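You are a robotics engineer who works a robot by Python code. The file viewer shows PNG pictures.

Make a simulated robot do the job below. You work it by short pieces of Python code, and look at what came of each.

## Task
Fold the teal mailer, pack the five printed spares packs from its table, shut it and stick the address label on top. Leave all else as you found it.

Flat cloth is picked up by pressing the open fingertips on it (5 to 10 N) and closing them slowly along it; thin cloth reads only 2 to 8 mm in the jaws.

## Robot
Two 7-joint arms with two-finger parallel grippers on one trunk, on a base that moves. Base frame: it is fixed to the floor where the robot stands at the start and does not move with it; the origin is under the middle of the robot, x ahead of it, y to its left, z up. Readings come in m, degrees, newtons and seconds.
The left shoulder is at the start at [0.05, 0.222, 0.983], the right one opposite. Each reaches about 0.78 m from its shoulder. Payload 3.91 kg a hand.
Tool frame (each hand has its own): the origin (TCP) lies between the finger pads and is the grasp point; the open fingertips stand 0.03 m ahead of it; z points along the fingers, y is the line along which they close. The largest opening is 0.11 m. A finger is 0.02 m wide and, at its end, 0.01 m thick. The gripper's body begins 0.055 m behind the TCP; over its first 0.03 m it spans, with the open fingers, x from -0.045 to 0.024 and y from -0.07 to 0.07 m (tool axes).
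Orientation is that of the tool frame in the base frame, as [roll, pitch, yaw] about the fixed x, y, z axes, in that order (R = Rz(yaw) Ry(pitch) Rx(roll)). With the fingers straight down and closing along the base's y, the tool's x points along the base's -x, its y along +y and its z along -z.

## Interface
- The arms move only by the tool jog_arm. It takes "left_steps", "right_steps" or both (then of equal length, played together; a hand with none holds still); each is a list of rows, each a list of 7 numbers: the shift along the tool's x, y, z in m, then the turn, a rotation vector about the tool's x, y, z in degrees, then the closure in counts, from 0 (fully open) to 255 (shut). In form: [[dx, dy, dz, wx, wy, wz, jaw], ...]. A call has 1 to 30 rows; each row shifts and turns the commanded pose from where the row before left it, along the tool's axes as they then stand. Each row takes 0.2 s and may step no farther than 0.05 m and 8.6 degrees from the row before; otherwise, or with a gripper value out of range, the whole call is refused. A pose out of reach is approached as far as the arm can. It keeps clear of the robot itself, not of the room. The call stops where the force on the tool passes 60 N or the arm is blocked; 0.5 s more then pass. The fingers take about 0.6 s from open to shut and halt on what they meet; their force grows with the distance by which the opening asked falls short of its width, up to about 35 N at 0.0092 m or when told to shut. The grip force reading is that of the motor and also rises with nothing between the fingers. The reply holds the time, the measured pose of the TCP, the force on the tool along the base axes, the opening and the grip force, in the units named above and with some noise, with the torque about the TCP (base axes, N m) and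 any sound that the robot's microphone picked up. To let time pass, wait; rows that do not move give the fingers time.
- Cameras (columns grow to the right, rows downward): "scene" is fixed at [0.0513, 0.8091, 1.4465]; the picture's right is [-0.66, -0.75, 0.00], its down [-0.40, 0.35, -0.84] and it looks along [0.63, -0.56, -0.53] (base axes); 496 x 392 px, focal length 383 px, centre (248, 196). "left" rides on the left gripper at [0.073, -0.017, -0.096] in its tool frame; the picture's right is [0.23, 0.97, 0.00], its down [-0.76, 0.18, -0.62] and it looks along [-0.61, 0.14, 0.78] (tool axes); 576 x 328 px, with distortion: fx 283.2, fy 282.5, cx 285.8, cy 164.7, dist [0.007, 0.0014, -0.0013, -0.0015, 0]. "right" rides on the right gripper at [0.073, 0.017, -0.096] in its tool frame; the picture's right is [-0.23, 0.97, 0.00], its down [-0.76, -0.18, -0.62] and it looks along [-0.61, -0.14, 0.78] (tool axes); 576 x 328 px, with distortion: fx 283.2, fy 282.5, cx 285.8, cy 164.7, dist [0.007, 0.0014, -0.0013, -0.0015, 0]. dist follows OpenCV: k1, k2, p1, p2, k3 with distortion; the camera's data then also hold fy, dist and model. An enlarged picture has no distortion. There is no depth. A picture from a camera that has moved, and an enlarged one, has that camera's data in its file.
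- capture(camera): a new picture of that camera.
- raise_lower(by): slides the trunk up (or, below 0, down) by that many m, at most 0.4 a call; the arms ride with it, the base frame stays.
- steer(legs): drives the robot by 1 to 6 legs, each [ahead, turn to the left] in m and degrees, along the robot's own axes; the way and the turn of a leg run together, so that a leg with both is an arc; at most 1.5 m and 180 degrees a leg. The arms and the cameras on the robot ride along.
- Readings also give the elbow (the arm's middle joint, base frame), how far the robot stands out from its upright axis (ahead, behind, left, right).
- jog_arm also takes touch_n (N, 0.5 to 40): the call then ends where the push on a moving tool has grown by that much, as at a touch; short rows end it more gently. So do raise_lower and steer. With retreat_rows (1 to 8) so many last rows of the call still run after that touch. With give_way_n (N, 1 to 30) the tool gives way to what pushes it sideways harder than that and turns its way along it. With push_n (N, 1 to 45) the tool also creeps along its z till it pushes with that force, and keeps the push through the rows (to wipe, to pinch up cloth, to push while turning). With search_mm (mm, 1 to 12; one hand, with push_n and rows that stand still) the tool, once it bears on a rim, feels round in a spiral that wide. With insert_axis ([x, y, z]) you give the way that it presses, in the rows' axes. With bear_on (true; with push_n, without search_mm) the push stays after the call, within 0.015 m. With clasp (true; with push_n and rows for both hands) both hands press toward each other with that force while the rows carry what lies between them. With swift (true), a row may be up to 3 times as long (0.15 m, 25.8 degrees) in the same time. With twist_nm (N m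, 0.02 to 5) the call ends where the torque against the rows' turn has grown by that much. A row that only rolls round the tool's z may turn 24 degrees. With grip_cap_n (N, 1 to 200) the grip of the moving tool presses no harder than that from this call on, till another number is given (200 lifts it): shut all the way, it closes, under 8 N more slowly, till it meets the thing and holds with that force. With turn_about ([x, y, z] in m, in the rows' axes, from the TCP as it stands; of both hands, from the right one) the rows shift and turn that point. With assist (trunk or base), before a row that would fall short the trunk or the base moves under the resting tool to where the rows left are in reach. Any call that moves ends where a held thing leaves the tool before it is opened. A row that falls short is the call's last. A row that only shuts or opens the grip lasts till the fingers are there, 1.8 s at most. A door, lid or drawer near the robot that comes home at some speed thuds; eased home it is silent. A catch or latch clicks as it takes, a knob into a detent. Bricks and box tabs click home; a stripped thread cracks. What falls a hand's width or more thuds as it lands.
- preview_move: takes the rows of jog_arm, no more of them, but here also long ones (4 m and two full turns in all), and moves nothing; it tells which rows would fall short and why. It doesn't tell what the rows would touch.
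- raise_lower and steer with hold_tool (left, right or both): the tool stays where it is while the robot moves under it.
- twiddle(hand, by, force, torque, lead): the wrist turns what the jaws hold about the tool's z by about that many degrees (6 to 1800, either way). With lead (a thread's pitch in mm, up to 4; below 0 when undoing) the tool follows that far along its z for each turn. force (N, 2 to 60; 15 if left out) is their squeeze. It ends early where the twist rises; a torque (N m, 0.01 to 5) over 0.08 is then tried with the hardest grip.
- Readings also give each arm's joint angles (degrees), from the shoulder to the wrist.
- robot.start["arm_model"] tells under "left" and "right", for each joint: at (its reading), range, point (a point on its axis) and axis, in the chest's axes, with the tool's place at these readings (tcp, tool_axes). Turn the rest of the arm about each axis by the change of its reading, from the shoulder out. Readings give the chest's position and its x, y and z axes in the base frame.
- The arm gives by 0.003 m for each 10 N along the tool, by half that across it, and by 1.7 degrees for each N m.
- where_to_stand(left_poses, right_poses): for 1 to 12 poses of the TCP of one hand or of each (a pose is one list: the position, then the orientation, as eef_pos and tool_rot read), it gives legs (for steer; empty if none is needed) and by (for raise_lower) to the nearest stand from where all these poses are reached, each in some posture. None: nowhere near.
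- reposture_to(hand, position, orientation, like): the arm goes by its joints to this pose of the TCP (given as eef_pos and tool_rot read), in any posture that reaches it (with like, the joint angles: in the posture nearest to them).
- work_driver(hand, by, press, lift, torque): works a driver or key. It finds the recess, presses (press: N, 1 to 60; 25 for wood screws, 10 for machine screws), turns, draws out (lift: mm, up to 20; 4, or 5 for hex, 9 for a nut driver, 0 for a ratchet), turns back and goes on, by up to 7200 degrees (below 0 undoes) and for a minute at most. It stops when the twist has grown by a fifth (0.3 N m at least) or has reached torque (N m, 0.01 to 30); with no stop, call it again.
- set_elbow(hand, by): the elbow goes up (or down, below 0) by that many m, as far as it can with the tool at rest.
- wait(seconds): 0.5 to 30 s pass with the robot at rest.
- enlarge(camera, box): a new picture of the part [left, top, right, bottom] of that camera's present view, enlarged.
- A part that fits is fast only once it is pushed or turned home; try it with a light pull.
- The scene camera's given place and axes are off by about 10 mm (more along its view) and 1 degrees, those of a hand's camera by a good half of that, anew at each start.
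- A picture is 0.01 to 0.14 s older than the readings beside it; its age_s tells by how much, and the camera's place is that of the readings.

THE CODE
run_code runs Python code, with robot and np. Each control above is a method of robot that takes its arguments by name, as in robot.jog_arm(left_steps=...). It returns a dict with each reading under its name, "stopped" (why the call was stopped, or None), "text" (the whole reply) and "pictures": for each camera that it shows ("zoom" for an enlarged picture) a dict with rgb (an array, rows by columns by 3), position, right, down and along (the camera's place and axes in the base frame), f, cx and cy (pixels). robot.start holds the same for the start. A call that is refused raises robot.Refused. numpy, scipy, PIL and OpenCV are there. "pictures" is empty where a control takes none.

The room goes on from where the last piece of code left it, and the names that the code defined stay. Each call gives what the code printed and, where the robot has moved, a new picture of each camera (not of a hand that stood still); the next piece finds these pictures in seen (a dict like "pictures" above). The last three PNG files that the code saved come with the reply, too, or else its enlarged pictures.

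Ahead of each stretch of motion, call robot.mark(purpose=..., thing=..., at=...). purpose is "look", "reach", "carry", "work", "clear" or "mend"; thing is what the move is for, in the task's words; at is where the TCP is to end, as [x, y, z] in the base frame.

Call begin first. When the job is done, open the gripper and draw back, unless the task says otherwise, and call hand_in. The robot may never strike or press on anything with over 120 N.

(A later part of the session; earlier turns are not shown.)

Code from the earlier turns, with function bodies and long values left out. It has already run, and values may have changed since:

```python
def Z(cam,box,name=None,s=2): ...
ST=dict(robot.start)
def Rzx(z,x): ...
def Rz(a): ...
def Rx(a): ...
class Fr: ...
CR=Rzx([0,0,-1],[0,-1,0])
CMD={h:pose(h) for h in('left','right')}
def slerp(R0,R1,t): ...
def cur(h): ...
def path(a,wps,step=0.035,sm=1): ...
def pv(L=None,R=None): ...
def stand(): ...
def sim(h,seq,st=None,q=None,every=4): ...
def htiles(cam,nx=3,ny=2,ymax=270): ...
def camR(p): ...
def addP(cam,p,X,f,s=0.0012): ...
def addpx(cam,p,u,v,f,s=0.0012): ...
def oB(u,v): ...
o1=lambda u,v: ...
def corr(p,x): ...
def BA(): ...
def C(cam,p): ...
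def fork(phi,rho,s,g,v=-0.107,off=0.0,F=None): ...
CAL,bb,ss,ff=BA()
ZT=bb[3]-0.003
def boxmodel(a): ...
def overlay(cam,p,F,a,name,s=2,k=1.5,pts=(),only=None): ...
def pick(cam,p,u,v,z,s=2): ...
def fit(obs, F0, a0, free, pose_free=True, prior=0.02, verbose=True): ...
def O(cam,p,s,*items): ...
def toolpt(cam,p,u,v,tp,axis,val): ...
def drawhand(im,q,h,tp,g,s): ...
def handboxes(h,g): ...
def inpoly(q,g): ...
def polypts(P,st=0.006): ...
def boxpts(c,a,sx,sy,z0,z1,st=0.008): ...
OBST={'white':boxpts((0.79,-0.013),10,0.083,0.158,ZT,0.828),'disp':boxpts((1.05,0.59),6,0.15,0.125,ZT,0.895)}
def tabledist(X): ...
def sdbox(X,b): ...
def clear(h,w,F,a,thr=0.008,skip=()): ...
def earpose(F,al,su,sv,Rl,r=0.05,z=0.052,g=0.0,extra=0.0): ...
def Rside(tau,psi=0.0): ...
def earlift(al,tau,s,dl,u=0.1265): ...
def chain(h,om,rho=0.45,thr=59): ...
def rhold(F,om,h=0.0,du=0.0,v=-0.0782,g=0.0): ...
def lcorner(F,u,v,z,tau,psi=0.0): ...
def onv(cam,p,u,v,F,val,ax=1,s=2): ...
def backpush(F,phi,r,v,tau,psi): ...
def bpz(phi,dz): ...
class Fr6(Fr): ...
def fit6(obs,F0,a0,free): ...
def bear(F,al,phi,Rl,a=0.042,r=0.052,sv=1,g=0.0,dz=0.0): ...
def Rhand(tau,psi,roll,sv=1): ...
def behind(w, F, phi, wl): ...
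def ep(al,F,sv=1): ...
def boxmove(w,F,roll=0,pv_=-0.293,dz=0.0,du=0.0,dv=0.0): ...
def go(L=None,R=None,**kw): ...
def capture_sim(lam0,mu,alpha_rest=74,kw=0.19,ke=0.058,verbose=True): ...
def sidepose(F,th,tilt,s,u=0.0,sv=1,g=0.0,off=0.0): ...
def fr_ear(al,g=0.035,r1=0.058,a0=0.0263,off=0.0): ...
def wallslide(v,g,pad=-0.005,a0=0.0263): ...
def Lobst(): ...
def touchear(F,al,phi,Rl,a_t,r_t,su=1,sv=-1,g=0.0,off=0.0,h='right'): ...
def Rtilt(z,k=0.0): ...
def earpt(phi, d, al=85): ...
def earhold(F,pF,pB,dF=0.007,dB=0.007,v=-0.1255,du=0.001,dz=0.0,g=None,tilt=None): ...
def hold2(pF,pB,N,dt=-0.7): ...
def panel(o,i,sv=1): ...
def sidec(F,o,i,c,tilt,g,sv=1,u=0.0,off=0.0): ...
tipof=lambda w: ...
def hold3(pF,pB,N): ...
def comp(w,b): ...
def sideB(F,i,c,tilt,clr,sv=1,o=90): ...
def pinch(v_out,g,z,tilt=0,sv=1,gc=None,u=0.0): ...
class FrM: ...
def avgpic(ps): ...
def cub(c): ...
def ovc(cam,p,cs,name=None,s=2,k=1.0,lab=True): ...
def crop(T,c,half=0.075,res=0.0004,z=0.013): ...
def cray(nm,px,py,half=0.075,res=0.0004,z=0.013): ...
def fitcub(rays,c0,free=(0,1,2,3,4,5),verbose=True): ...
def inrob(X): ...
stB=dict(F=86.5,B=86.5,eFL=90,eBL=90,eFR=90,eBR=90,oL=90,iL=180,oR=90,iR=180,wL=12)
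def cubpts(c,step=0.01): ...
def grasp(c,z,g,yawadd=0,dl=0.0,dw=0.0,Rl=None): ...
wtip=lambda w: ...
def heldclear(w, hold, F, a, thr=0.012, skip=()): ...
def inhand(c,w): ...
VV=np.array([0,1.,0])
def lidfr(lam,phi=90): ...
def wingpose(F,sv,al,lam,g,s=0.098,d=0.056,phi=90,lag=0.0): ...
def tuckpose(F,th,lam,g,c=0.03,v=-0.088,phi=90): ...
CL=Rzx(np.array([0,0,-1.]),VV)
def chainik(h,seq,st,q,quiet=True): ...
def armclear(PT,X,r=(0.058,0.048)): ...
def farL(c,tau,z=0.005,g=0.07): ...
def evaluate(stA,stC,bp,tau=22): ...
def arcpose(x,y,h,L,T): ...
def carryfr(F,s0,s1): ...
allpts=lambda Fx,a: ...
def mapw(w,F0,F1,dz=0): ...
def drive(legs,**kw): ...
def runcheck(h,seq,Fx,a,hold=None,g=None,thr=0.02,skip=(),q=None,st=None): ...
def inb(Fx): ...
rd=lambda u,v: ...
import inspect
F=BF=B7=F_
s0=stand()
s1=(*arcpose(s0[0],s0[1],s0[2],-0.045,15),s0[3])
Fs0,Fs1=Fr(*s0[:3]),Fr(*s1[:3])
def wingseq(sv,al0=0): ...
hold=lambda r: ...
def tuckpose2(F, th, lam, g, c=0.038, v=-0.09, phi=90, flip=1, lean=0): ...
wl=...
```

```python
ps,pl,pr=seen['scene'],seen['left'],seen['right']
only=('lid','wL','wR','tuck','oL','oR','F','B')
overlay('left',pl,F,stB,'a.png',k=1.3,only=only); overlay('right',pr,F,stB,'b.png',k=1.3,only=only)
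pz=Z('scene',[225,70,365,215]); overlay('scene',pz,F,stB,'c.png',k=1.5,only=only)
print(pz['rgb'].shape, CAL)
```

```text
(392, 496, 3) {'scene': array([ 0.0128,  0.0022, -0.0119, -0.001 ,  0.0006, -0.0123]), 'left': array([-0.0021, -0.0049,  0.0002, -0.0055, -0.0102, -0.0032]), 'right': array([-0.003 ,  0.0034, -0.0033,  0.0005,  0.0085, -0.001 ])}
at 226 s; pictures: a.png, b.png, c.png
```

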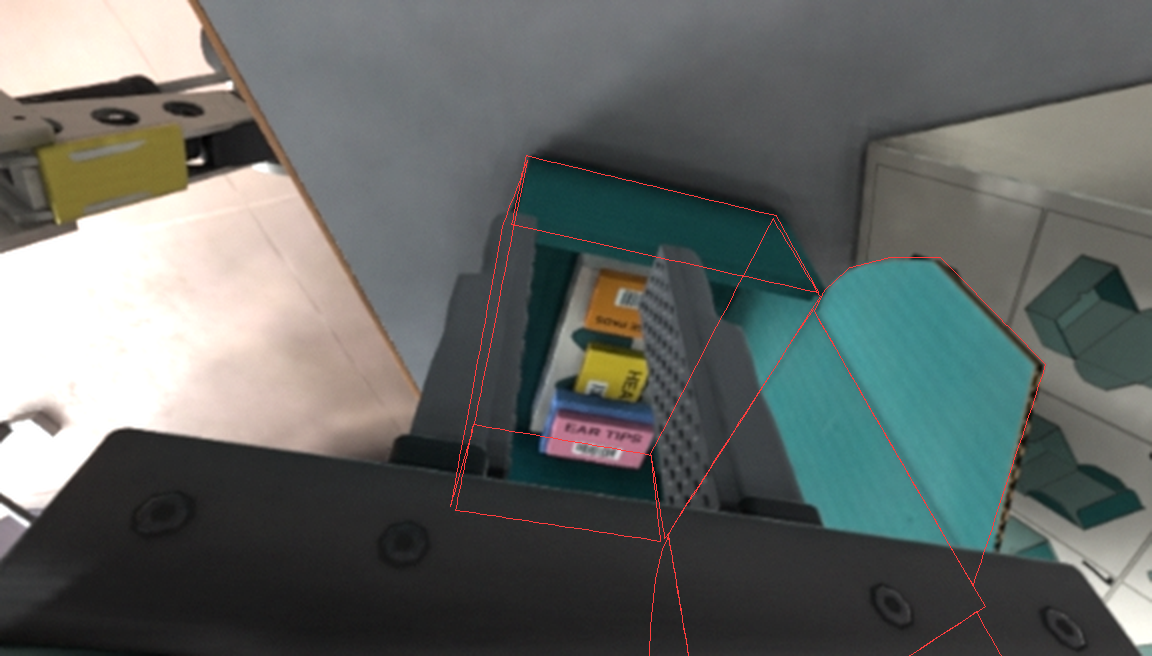

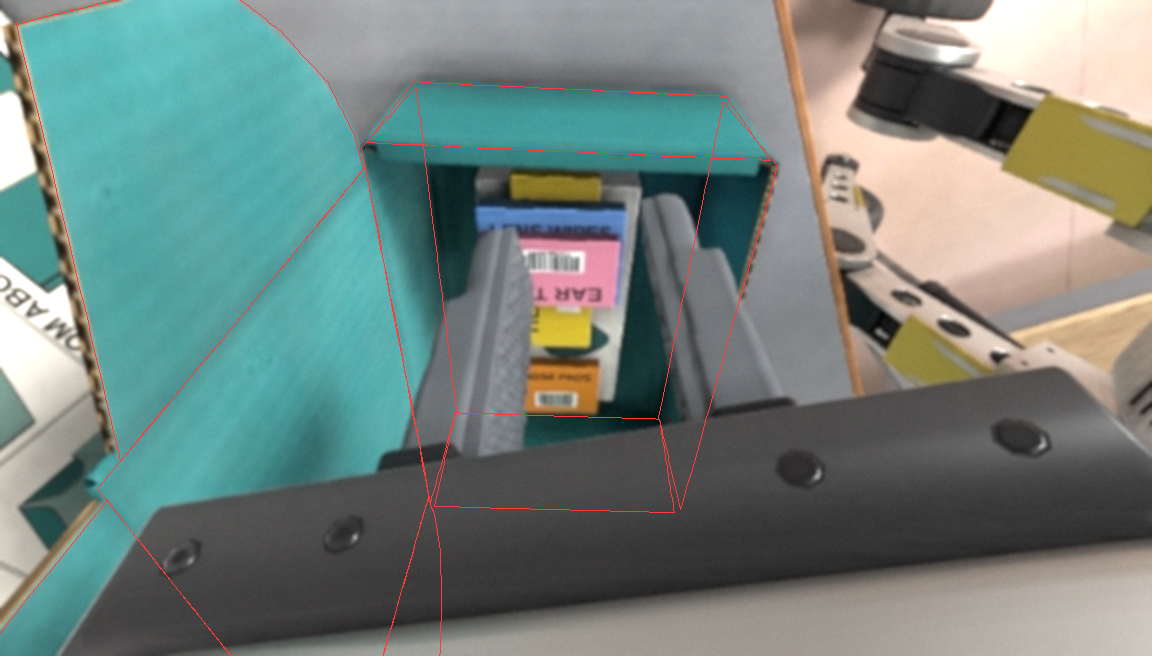

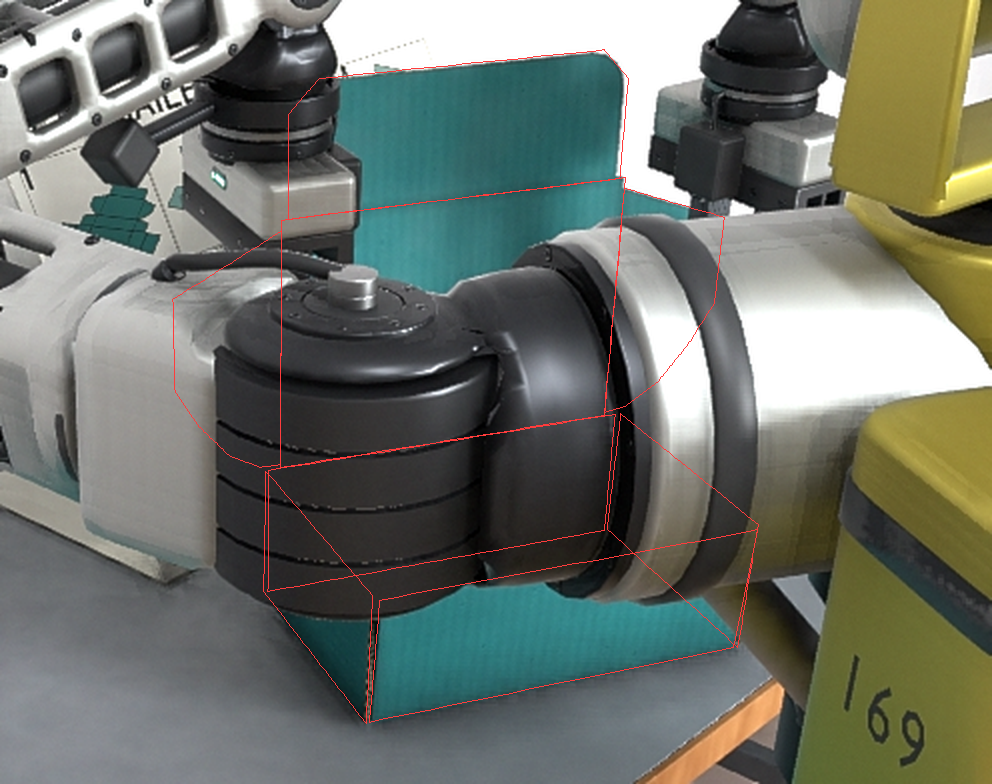

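```python
M=boxmodel(stB); print(np.round(M['oL'],3),np.round(M['oR'],3))
obs=O('left',pl,2,(1044,368,('wL',5)),(942,259,('wL',4)),(1000,545,('wL',5,6)),(527,155,(-0.08,0.124,0.0)),(776,215,(0.08,0.124,0.0)))
obs+=O('right',pr,2,(13,23,('wR',5)),(112,455,('wR',6)),(110,0,('wR',4,5)),(415,82,(0.08,-0.124,0.0)),(728,96,(-0.08,-0.124,0.0)),(30,600,('tuck',0,1)))
obs+=O('scene',pz,2,(480,64,('tuck',2,3)),(590,53,('tuck',2,3)),(367,722,(-0.08,0.124,0)),(738,647,(-0.08,-0.124,0)))
Fn,an=fit(obs,F,stB,['B','wL','wR','tuck'],prior=0.004)
Fn,an=fit(obs,F,stB,['B','wL','wR'],prior=0.004)
```

```text
[[-0.08   0.122  0.002]
 [ 0.08   0.122  0.002]
 [ 0.08   0.123  0.086]
 [-0.08   0.123  0.086]] [[-0.08  -0.122  0.002]
 [ 0.08  -0.122  0.002]
 [ 0.08  -0.123  0.086]
 [-0.08  -0.123  0.086]]
pose [  0.7521  -0.0395 -20.5167] {'F': 86.5, 'B': 87.0, 'eFL': 90, 'eBL': 90, 'eFR': 90, 'eBR': 90, 'oL': 90, 'iL': 180, 'oR': 90, 'iR': 180, 'wL': 13.2, 'wR': 1.1, 'tuck': 4.9} res mm [-0.6 -0.5  0.2  0.2  1.8 -1.3  0.7 -1.4 -0.   0.1  0.1 -0.1 -0.9  0.1  1.6  1.5  1.   1.6  1.1 -0.3 -0.3 -2.7  1.6  0.7  1.6]
pose [  0.7522  -0.0396 -20.5343] {'F': 86.5, 'B': 87.3, 'eFL': 90, 'eBL': 90, 'eFR': 90, 'eBR': 90, 'oL': 90, 'iL': 180, 'oR': 90, 'iR': 180, 'wL': 12.4, 'wR': 0.2} res mm [-0.8 -0.3  0.   0.1  2.4 -1.3  0.6 -1.3 -0.1  0.1  0.2 -1.  -0.6  0.2  1.7  1.5  1.   1.7  1.3  1.2  1.2 -2.7  1.5  0.7  1.6]
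at 226 s; pictures: none, as the robot has not moved
```

```python
F=BF=Fn; stB.update(B=87.3,wL=12.5,wR=0.5); PH=87.3; LAM0=PH-90
WP=lambda sv,al,lam,g,s=0.10,lag=0:wingpose(F,sv,al,lam,g,s,0.058,PH,lag)
bL=np.array([0.003,0.001,0.002]); bR=np.array([0.002,0.001,0.001])
aL=WP(1,12.5,LAM0,0.03,0.152); iL=WP(1,12.5,LAM0,0.03); aR=WP(-1,0.5,LAM0,0.03,0.152); iR=WP(-1,0.5,LAM0,0.03)
print(tipof(aL),tipof(iL),tipof(aR),tipof(iR))
mL=F.tip(np.array([0.03,0.175,0.238]),Rz(6)@CL,0.03); mR=F.tip(np.array([0.02,-0.175,0.235]),CR,0.03)
sL=path('left',[comp(mL,bL),comp(aL,bL),comp(iL,bL)+(0.02,)],step=0.03); sR=path('right',[comp(mR,bR),comp(aR,bR),comp(iR,bR)+(0.02,)],step=0.03)
print(len(sL),len(sR))
for h,s in(('left',sL),('right',sR)): runcheck(h,s,F,stB,thr=0.011)
def foldseq(sv,al0,b):
    out=[]
    for t in np.linspace(0,1,14)[1:]: out.append(comp(WP(sv,al0+(94-al0)*t,LAM0,0.0),b))
    for t in np.linspace(0,1,9)[1:]: out.append(comp(WP(sv,94,LAM0+(48-LAM0)*t,0.0,lag=4*t),b))
    return out
fL,fR=foldseq(1,12.5,bL),foldseq(-1,0.5,bR)
pv(L=sL+fL,R=sR+fR)
```

```text
[0.078 0.169 0.237] [0.075 0.169 0.185] [ 0.09  -0.17   0.237] [ 0.087 -0.17   0.185]
9 9
[0.885 0.093 0.205] e 0.000 arm 0.086 0.187 ['tip-/wL 10.8']
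[0.885 0.093 0.187] e 0.000 arm 0.073 0.177 ['tip-/wL 10.8', 'fin-/wL 10.8']
rows 9 margins [ 74.  42.  64.  44.  72.  11. 139.] d 0.407 0.531
rows 9 margins [ 66.  42.  50.  40.  63.  16. 102.] d 0.461 0.561
30 rows: every row is in reach
at 226 s; pictures: scene
```

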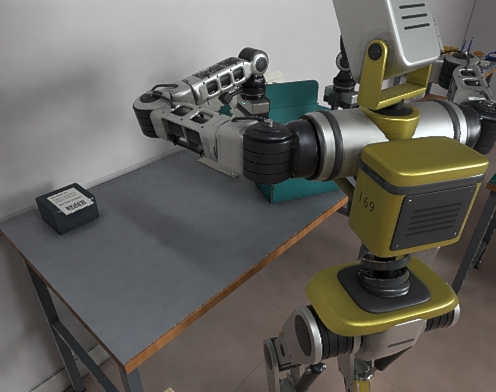

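```python
pv(L=sL+fL+[comp(WP(1,94,48,0.012,0.145,4),bL)],R=sR+fR+[comp(WP(-1,94,48,0.012,0.145,4),bR)])
robot.mark(purpose='reach',thing='lid wings of the mailer',at=[float(x) for x in iR[0]])
r=go(L=sL,R=sR)
```

```text
31 rows: every row is in reach
t 228.3 stopped: None
  left tcp [0.8833 0.0891 1.0137] tipB [0.076  0.1665 0.1833] dev mm [-2.7 -3.4 -4.1] deg 0.7 gap 0.03 gF 0.1
      F_B [ 0.4 -0.6 -1.3] T_B [-0.01  0.02  0.  ] q [  91.   19.  -82.   60.   89. -100.  -32.] elb [0.76 0.34 1.17]
  right tcp [ 0.7768 -0.231   1.0176] tipB [ 0.0888 -0.1706  0.1872] dev mm [-0.6 -2.2  1.3] deg 0.1 gap 0.0309 gF 0.1
      F_B [-0.   0.4 -0.1] T_B [ 0.   -0.01  0.01] q [ 97.  20. -97.  45.  99. -94. -69.] elb [ 0.5  -0.22  1.2 ]
  >> left joints allow a turn about the tool's z of: [140.0, -200.0] | right joints allow a turn about the tool's z of: [240.0, -100.0]
at 228 s; pictures: scene, right, left
```

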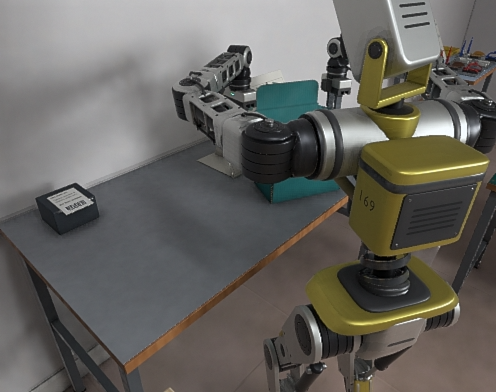

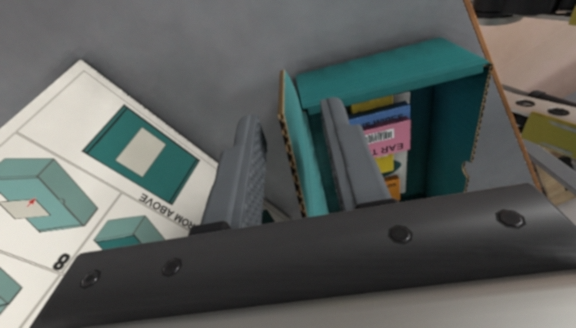

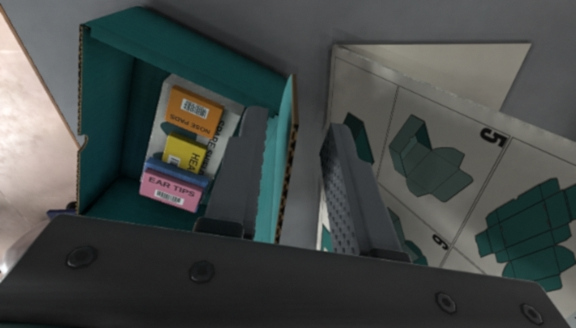

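```python
ps,pl,pr=seen['scene'],seen['left'],seen['right']
overlay('left',pl,F,stB,'a.png',k=1.3,only=only); overlay('right',pr,F,stB,'b.png',k=1.0,only=only)
pcard=Z('right',[0,50,290,300],'c.png')
```

```text
at 228 s; pictures: a.png, b.png, c.png
```

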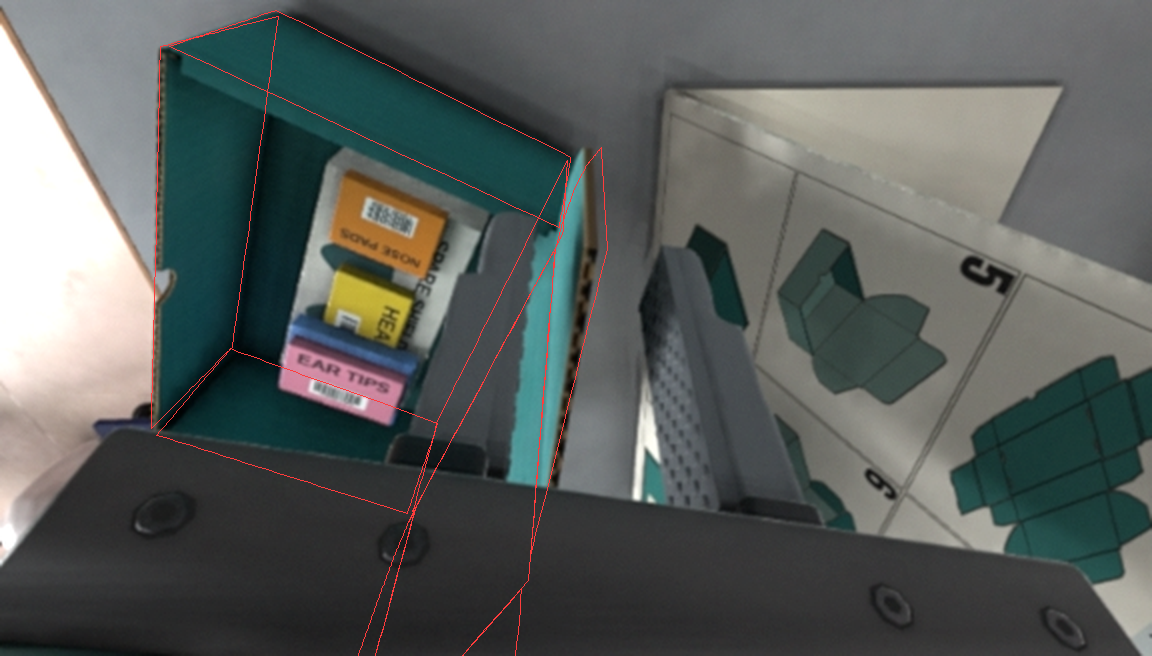

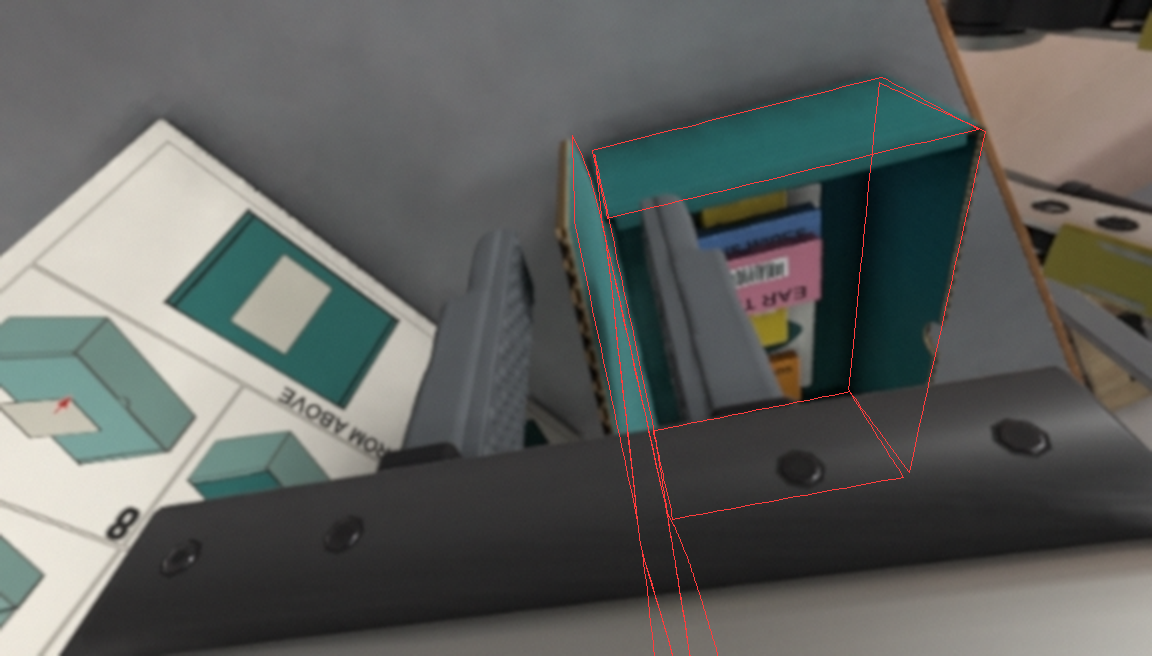

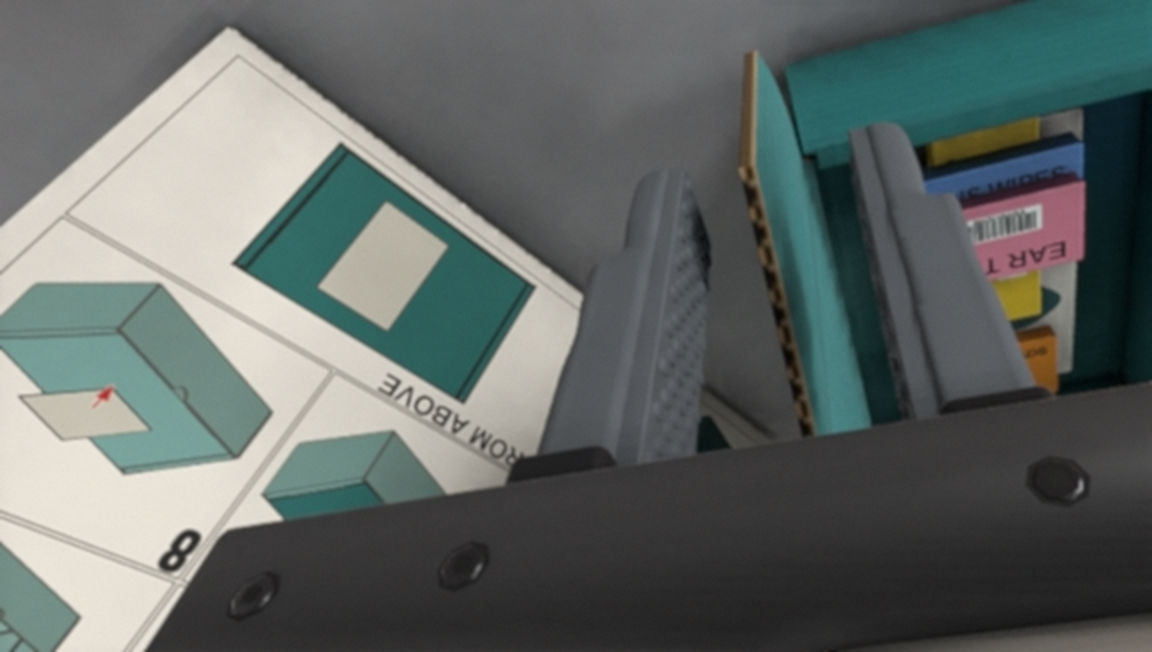

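```python
GS={1:(0.0983,0.0555),-1:(0.102,0.0586)}
WQ=lambda sv,al,lam,g,ds=0,lag=0:wingpose(F,sv,al,lam,g,GS[sv][0]+ds,GS[sv][1],PH,lag)
b0={1:np.array([2.7,3.4,4.1])/1000,-1:np.array([0.6,2.2,-1.3])/1000}; b1={1:np.array([2.2,3.0,3.0])/1000,-1:np.array([1.0,2.0,-0.5])/1000}; b2={1:np.array([1.2,2.5,1.0])/1000,-1:np.array([1.5,1.5,0.5])/1000}
al0={1:13.5,-1:0.0}
def f1(sv):
    w=comp(WQ(sv,al0[sv],LAM0,0.0),b0[sv]); out=[w]*5
    for t in np.linspace(0,1,14)[1:]: out.append(comp(WQ(sv,al0[sv]+(95-al0[sv])*t,LAM0,0.0),b0[sv]*(1-t)+b1[sv]*t))
    return out
sL,sR=f1(1),f1(-1)
print(sL[0][0]-CMD['left'][0],sR[0][0]-CMD['right'][0])
a2=dict(stB,wL=95,wR=95)
for h,s in(('left',sL),('right',sR)): print(h,clear(h,s[-1],F,a2,0.012,skip=('wL','wR')))
robot.mark(purpose='work',thing='lid wings of the mailer',at=[float(x) for x in sR[-1][0]])
r=go(L=sL,R=sR,grip_cap_n=14)
```

```text
[-0.0017  0.0001  0.0004] [-0.001   0.0004 -0.0003]
left ['motor/tuck 4.9', 'wrist/tuck 9.6']
right ['motor/tuck 8.6']
t 232.4 stopped: None
  left tcp [0.8224 0.0489 1.0168] tipB [0.0332 0.1074 0.1864] dev mm [-1.1 -3.1 -2.3] deg 0.6 gap 0.0025 gF 15.4
      F_B [0.1 0.5 2.5] T_B [ 0.08 -0.01 -0.07] q [  92.   16.  -82.   69.   91. -100.   63.] elb [0.76 0.32 1.17]
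  right tcp [ 0.7453 -0.1509  1.0198] tipB [ 0.0312 -0.1066  0.1894] dev mm [ 0.8 -2.4  0.3] deg 0.4 gap 0.0022 gF 19.6
      F_B [-0.4 -1.6 -0.3] T_B [-0.07 -0.06  0.03] q [ 102.   26. -100.   71.  104.  -91.   46.] elb [ 0.48 -0.23  1.21]
  >> left joints allow a turn about the tool's z of: [230.0, -110.0] | right joints allow a turn about the tool's z of: [130.0, -210.0]
at 232 s; pictures: scene, right, left
```

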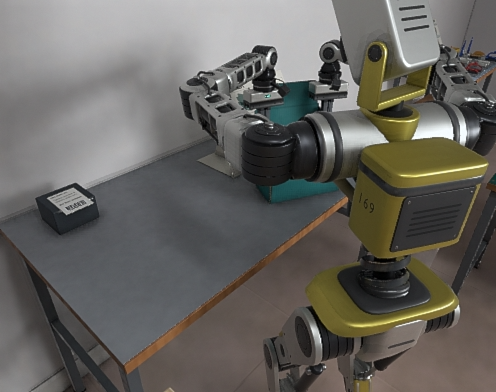

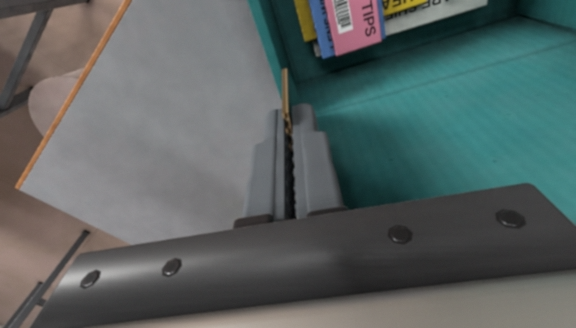

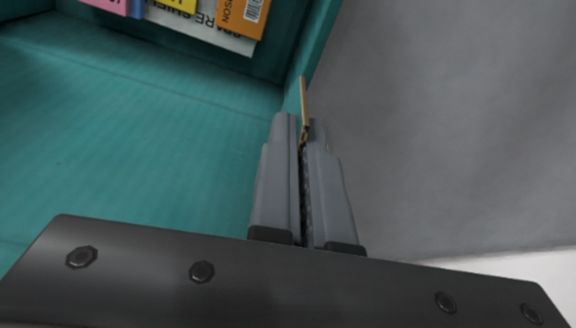

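```python
ps,pl,pr=seen['scene'],seen['left'],seen['right']
only=('lid','wL','wR','oL','oR','iL','iR','B')
zl=Z('left',[190,0,400,170]); zr=Z('right',[190,0,400,170])
overlay('left',zl,F,a2,'a.png',k=1.6,only=only); overlay('right',zr,F,a2,'b.png',k=1.6,only=only)
pz=Z('scene',[225,70,365,215]); overlay('scene',pz,F,a2,'c.png',k=1.5,only=('lid','wL','wR','tuck','oL','oR','F','B'))
```

```text
at 232 s; pictures: a.png, b.png, c.png
```

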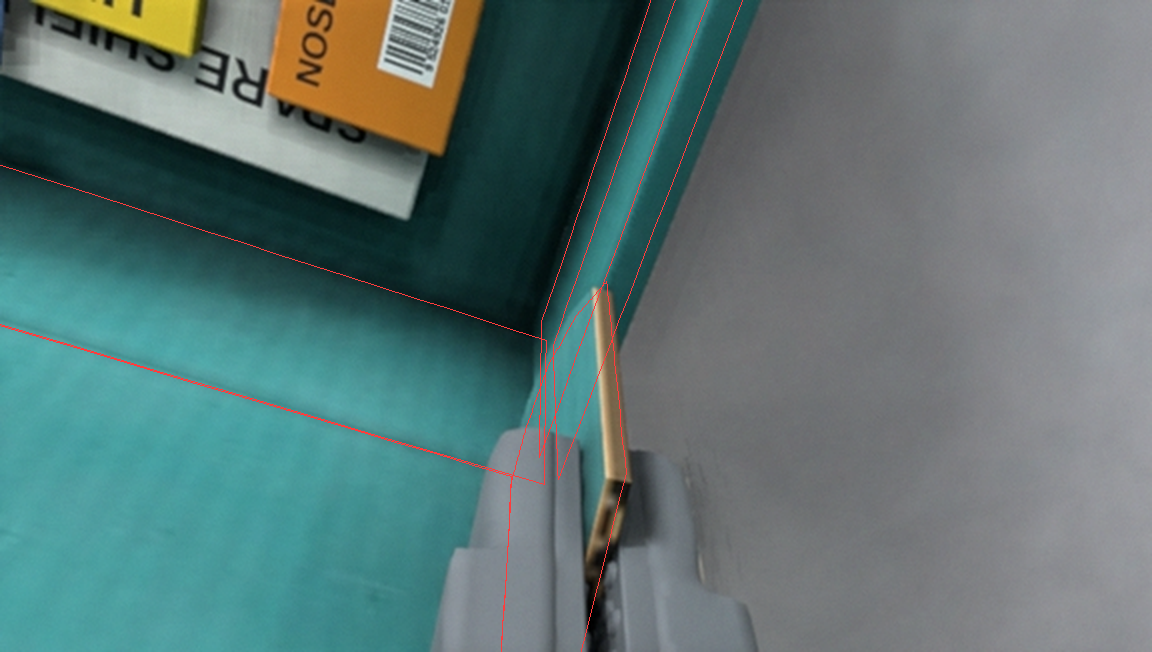

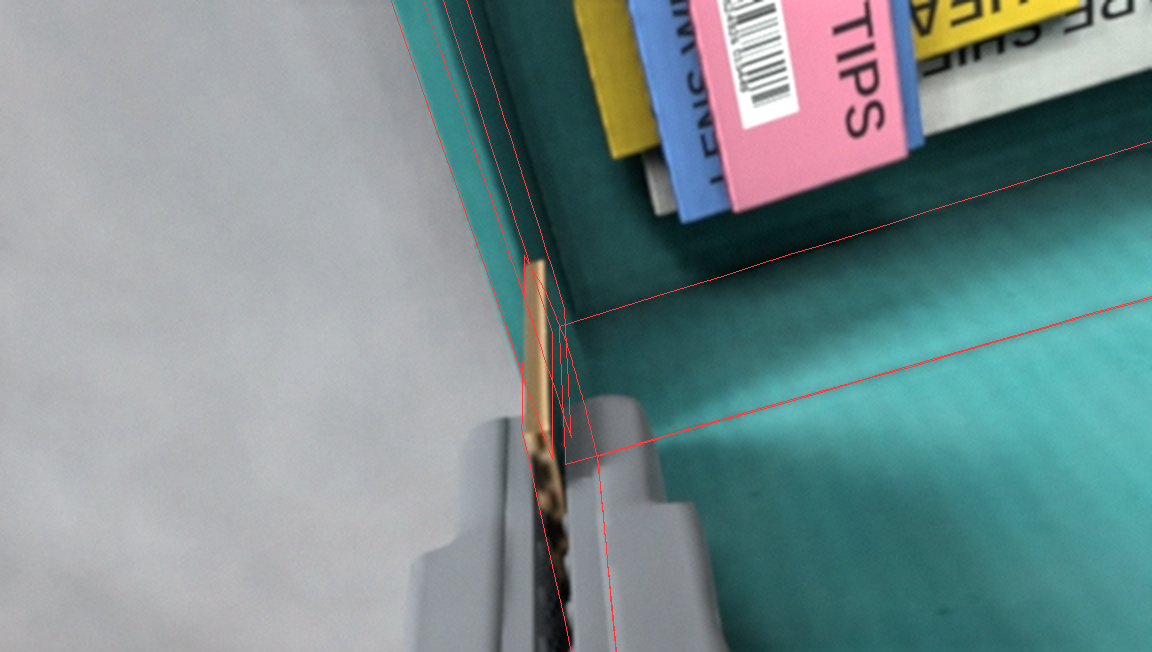

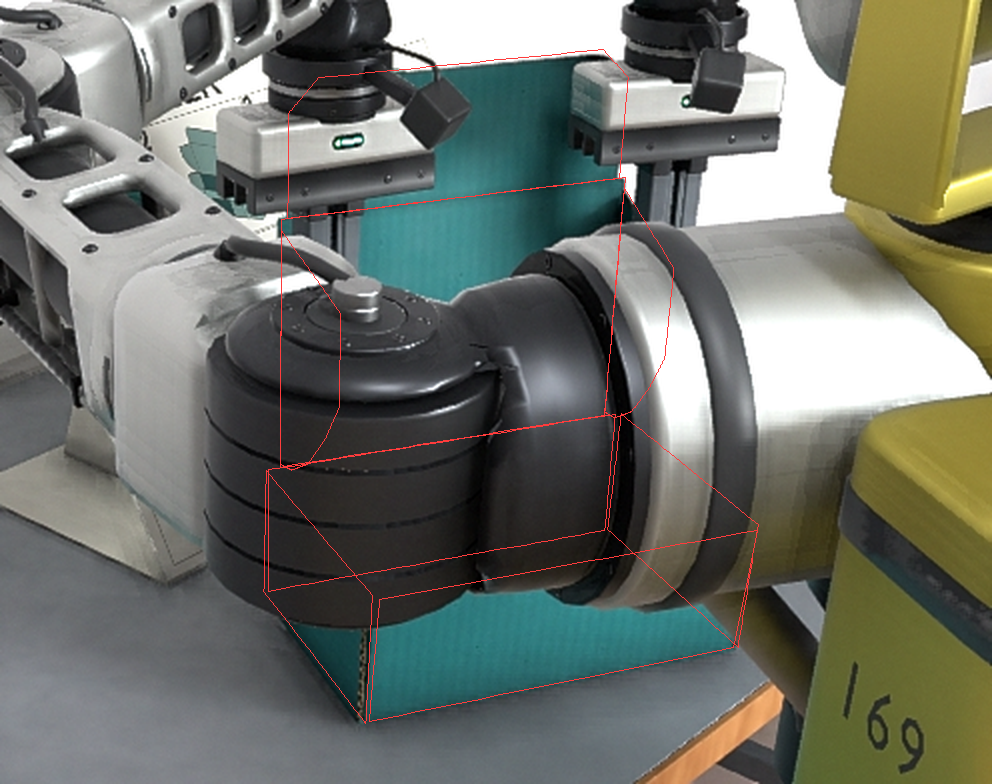

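```python
def f2(sv):
    return [comp(WQ(sv,95,LAM0+(49-LAM0)*t,0.0,lag=3.5*t),b1[sv]*(1-t)+b2[sv]*t) for t in np.linspace(0,1,11)[1:]]
sL,sR=f2(1),f2(-1)
a3=dict(a2,lid=49-LAM0)
for h,s in(('left',sL),('right',sR)): print(h,tipof(s[-1]),clear(h,s[-1],F,a3,0.014,skip=('wL','wR')))
robot.mark(purpose='work',thing='lid of the mailer',at=[float(x) for x in sR[-1][0]])
r=go(L=sL,R=sR)
```

```text
left [-0.027  0.11   0.109] ['motor/tuck -3.1', 'wrist/tuck 1.3']
right [-0.031 -0.105  0.108] ['motor/tuck -0.2', 'wrist/tuck 4.5', 'tip-/iR 13.7']
t 235.0 stopped: None
  left tcp [0.7423 0.0779 0.9307] tipB [-0.029   0.1066  0.1092] dev mm [-2.8 -2.6  0.5] deg 0.8 gap 0.0025 gF 15.3
      F_B [-0.1  0.9  3.6] T_B [-0.02 -0.26 -0.04] q [  82.   25. -104.  122.   30.  -92.  112.] elb [0.76 0.37 1.12]
  right tcp [ 0.6642 -0.1207  0.9317] tipB [-0.0324 -0.1069  0.1103] dev mm [-1.6 -1.4  1.9] deg 0.3 gap 0.0026 gF 13.9
      F_B [-1.1 -0.6  1. ] T_B [-0.03 -0.24  0.  ] q [  91.   48. -114.  130.   26.  -70.  102.] elb [ 0.38 -0.3   1.16]
  >> left joints allow a turn about the tool's z of: [320.0, -130.0] | right joints allow a turn about the tool's z of: [160.0, -300.0]
at 235 s; pictures: scene, right, left
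```

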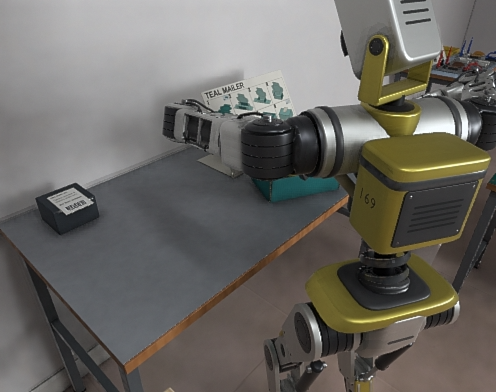

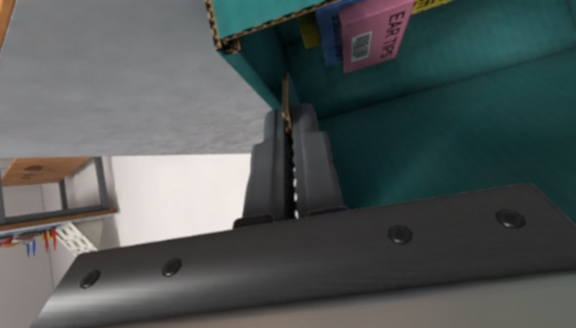

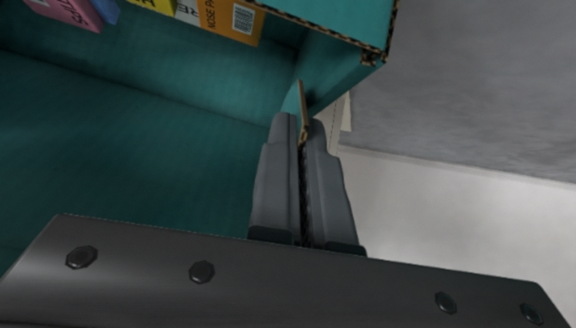

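```python
ps,pl,pr=seen['scene'],seen['left'],seen['right']
only=('lid','wL','wR','oL','oR','iL','iR','F')
zl=Z('left',[190,0,450,170]); zr=Z('right',[150,0,410,170])
overlay('left',zl,F,a3,'a.png',k=1.8,only=only); overlay('right',zr,F,a3,'b.png',k=1.8,only=only)
pz=Z('scene',[225,70,365,215]); overlay('scene',pz,F,a3,'c.png',k=1.5,only=('lid','wL','wR','tuck','oL','oR','F','B'))
```

```text
at 235 s; pictures: a.png, b.png, c.png
```

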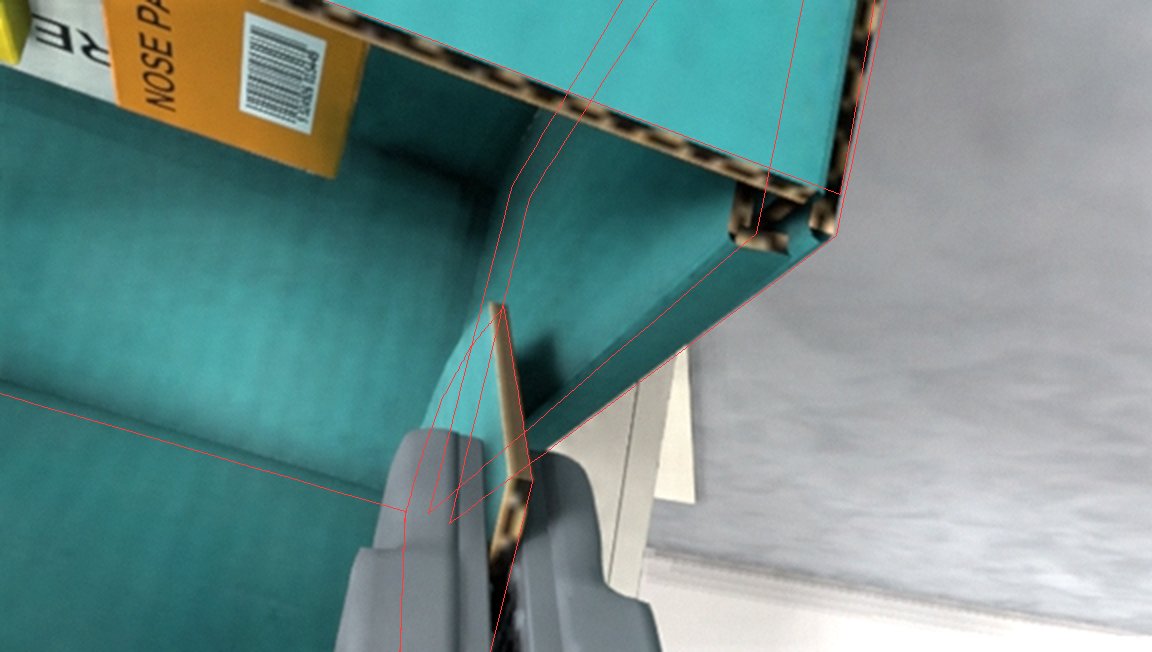

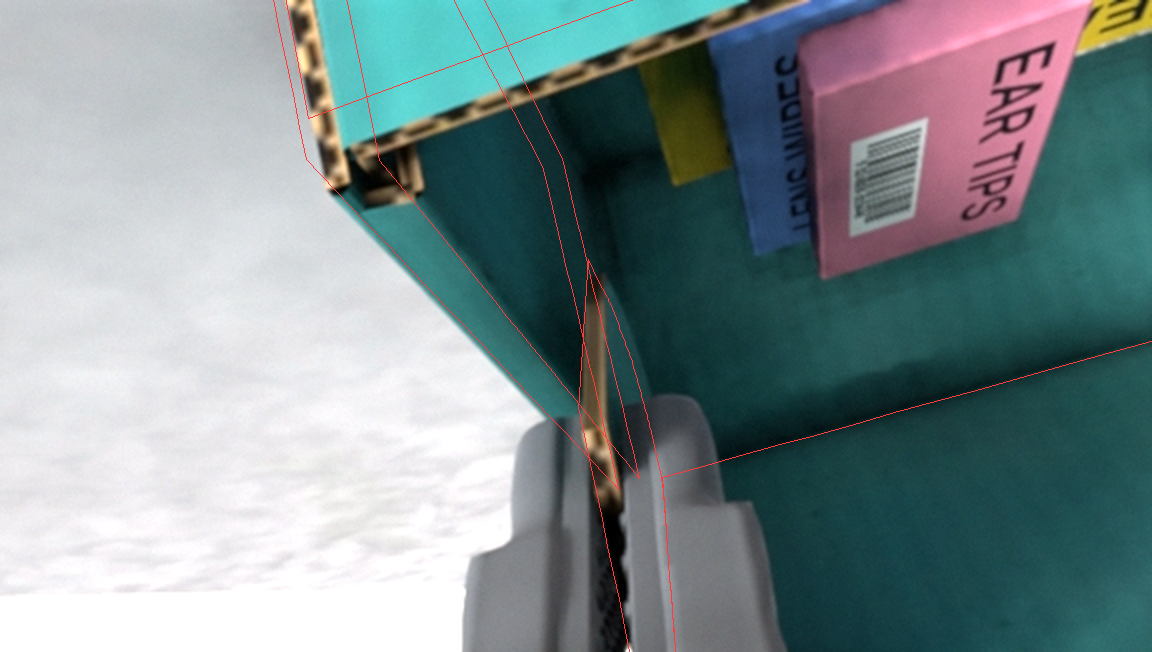

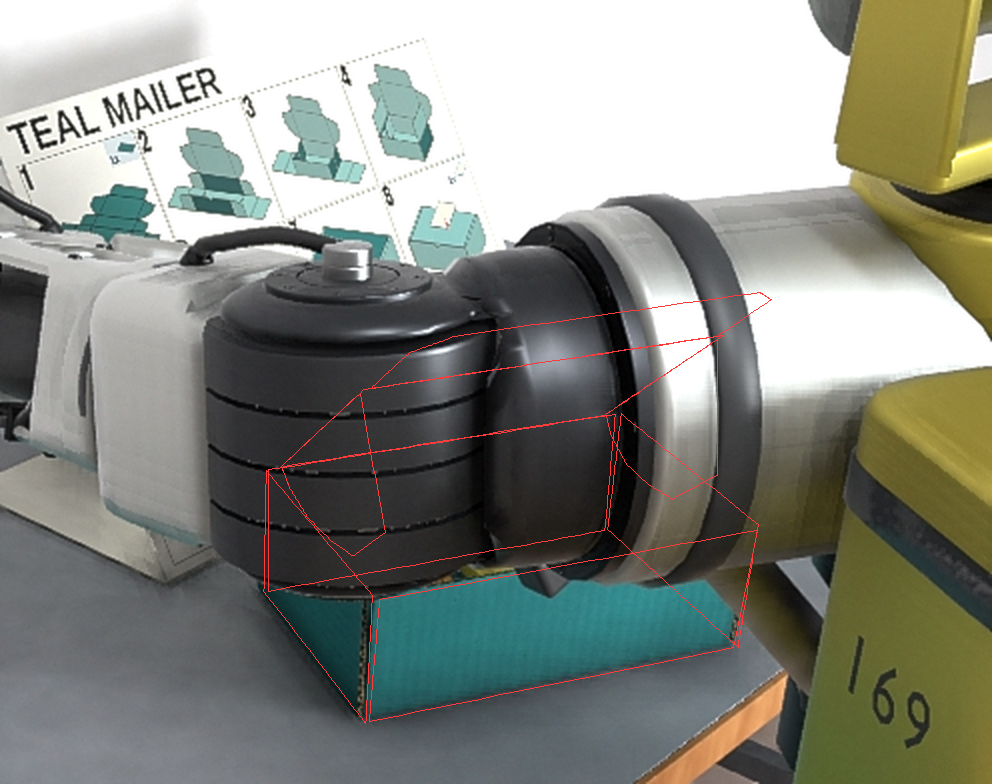

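```python
TP=lambda th,lam,g,c=0.05,v=-0.092,flip=-1,lean=0,phi=None:tuckpose2(F,th,lam,g,c,v,phi or PH,flip,lean)
HOLD=lambda z,g=0.10,u=0.012,v=0.129,r=-22:F.tip(np.array([u,v,z]),Rx(r)@CL,g)
def rel(sv,ds,dv=0.005): 
    w=comp(WQ(sv,95,49,0.015,ds,3.5),b2[sv]); return (w[0]+F.R@VV*sv*dv,w[1],w[2])
a3=dict(a2,wL=89,wR=89,lid=49-LAM0,tuck=3)
for flip in (-1,1):
  for lean in (0,-10,10):
    pre=TP(3,49,0.03,v=-0.135,flip=flip,lean=lean); w=rel(-1,0.045)
    mid=F.tip(np.array([-0.085,-0.165,0.17]),slerp(w[1],pre[1],0.3),0.025)
    sR=path(rel(-1,0),[w+(0.02,),mid,pre])
    tk=[TP(3,49,0.03,flip=flip,lean=lean)]+[TP(t,49+6*t/102,0,flip=flip,lean=lean) for t in(25,50,75,102)]+[TP(101,66,0,flip=flip,lean=lean),TP(98,66,0.007,v=-0.14,flip=flip,lean=lean)]
    q,e,mg,d,PT=chainik('right',[cur('right')]+sR+tk,stand(),ST['right_joint angles']); print(flip,lean,len(sR),round(e,4),mg,np.array(d),np.round(q))
    pv(R=sR[1::2]+[sR[-1]]+tk)
```

```text
-1 0 22 0.034 [61. 61.  0.  0.  8. 31.  0.] [0.219 0.512] [  81.   47. -136.   67. -154.  -84.   55.]
19 rows: right hand would fall short: row 3, 4, 5, 6, 9, 10, 11, 12, 13 (row 3: joint 4 at its end (1 is at the shoulder); short by 0.024 m and 9.0 degrees; another posture of the arm reaches the last pose; with assist the robot looks for a place from which the rows are in reach)
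-1 -10 21 0.0515 [54. 60.  0.  0.  8. 26.  0.] [0.219 0.523] [  69.   47. -123.   62. -153.  -89.   56.]
18 rows: right hand would fall short: row 3, 4, 5, 6 (row 3: joint 4 at its end (1 is at the shoulder); short by 0.023 m and 8.0 degrees; another posture of the arm reaches the last pose; with assist the robot looks for a place from which the rows are in reach)
-1 10 22 0.0261 [68. 62.  2.  0.  4. 23.  0.] [0.219 0.5  ] [  89.   47. -141.   71. -160.  -78.   59.]
19 rows: right hand would fall short: row 3, 4, 5, 8, 9, 10, 11, 12 (row 3: joint 4 at its end (1 is at the shoulder); short by 0.026 m and 10.0 degrees; another posture of the arm reaches the last pose; with assist the robot looks for a place from which the rows are in reach)
1 0 21 0.0 [70. 57. 33.  5. 10. 22. 69.] [0.242 0.511] [ 23.  37. -20.  67. 131. -93. -81.]
18 rows: every row is in reach
1 -10 20 0.0 [71. 54. 33.  4. 10. 21. 67.] [0.24  0.523] [ 22.  35. -21.  62. 139. -94. -86.]
18 rows: every row is in reach
1 10 21 0.0 [69. 59. 33.  5. 10. 21. 70.] [0.243 0.5  ] [ 26.  39. -21.  71. 123. -94. -76.]
18 rows: every row is in reach
at 235 s; pictures: scene
```

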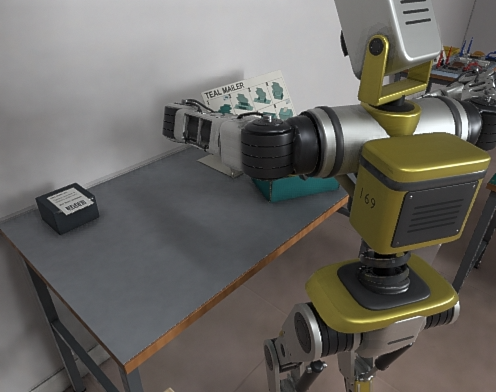

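```python
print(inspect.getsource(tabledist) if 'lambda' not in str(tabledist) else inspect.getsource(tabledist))
for lean in (0,10,15,20):
  for th,lam in((102,55),(101,62),(100,66)):
    w=TP(th,lam,0.003,flip=1,lean=lean); b=handboxes('right',0.003)['cam']
    V=np.array([[b[i],b[2+j],b[4+k]] for i in(0,1) for j in(0,1) for k in(0,1)])@w[1].T+w[0]
    aa=dict(a3,lid=lam-LAM0,tuck=th); T=boxmodel(aa)['tuck'][2]
    print(lean,th,lam,'cam zmin %.3f'%(V[:,2].min()-ZT),'tabledist',np.round(tabledist(V).max(),3),'tucktip',np.round(T,4),clear('right',w,F,aa,0.006,skip=('tuck',)))
```

```text
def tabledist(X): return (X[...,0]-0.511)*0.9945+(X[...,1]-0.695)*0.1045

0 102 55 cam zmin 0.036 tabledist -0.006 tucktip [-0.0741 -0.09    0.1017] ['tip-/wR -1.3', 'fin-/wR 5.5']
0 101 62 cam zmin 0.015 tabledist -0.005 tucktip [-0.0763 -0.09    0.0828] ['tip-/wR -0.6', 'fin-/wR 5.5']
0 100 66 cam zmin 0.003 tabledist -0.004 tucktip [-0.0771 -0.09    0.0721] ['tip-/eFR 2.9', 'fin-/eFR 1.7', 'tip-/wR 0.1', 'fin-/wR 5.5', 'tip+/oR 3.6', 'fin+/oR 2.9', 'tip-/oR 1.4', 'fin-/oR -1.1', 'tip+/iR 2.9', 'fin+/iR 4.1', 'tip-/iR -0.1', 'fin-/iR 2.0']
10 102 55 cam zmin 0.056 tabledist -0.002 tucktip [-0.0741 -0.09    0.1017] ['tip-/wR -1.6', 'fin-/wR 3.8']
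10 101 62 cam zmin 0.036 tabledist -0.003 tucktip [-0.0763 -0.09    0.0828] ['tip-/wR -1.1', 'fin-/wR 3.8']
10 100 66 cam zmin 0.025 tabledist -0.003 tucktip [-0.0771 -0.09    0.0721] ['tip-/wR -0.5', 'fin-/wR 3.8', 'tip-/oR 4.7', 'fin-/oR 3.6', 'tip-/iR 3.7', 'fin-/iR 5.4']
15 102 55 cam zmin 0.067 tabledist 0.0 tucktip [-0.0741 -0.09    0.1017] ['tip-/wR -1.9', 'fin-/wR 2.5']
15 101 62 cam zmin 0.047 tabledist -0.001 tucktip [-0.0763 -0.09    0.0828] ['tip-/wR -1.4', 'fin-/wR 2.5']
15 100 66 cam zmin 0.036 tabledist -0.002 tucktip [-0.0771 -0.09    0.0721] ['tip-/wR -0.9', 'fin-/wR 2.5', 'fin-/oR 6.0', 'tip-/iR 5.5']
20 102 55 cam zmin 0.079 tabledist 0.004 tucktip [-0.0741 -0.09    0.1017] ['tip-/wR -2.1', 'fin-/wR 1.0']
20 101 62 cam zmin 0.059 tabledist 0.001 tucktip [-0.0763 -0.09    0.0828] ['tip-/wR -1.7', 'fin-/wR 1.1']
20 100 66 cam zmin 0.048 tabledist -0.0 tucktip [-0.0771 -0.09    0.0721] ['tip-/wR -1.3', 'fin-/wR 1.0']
at 235 s; pictures: none, as the robot has not moved
```

```python
TP=lambda th,lam,g,c=0.052,v=-0.092,lean=10,phi=None:tuckpose2(F,th,lam,g,c,v,phi or PH,1,lean)
wl=rel(1,0.043); hl=comp(HOLD(0.105),np.array([0.002,0.003,0.002]))
m1=F.tip(np.array([-0.055,0.175,0.135]),slerp(wl[1],hl[1],0.25),0.03); m2=F.tip(np.array([-0.01,0.175,0.125]),slerp(wl[1],hl[1],0.7),0.075)
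sL=path(rel(1,0),[wl+(0.02,),m1,m2,hl])
wr=rel(-1,0.043); pre=TP(3,48,0.035,c=0.045,v=-0.135)
mid=F.tip(np.array([-0.08,-0.17,0.165]),slerp(wr[1],pre[1],0.3),0.025)
sR=path(rel(-1,0),[wr+(0.02,),mid,pre])
print(len(sL),len(sR))
for lam in(49,40):
    aa=dict(a3,lid=lam-LAM0); print('lam',lam)
    for h,s in(('left',sL),('right',sR)): runcheck(h,s[2:],F,aa,thr=0.008)
```

```text
17 21
lam 49
[0.74  0.09  0.134] e 0.000 arm 0.086 0.35 ['tip-/wL 3.8', 'motor/tuck -2.4']
[0.741 0.098 0.137] e 0.000 arm 0.093 0.359 ['tip-/wL 6.5', 'motor/tuck 5.8']
rows 15 margins [63. 51. 26.  7. 50. 19. 60.] d 0.252 0.444
[ 0.655 -0.123  0.135] e 0.000 arm 0.089 0.461 ['motor/tuck -2.2']
[ 0.648 -0.129  0.141] e 0.000 arm 0.096 0.471 ['rail/tuck 7.5']
[ 0.641 -0.137  0.145] e 0.000 arm 0.104 0.481 ['rail/tuck 2.9']
rows 19 margins [69. 68. 34.  6. 10. 23. 70.] d 0.246 0.495
lam 40
[0.74  0.09  0.134] e 0.000 arm 0.102 0.35 ['tip-/wL 3.3']
[0.741 0.098 0.137] e 0.000 arm 0.108 0.359 ['tip-/wL 5.6']
[0.746 0.106 0.136] e 0.000 arm 0.114 0.363 ['tip-/wL 7.1']
rows 15 margins [63. 51. 26.  7. 50. 19. 60.] d 0.252 0.444
rows 19 margins [69. 68. 34.  6. 10. 23. 70.] d 0.246 0.495
at 235 s; pictures: none, as the robot has not moved
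```

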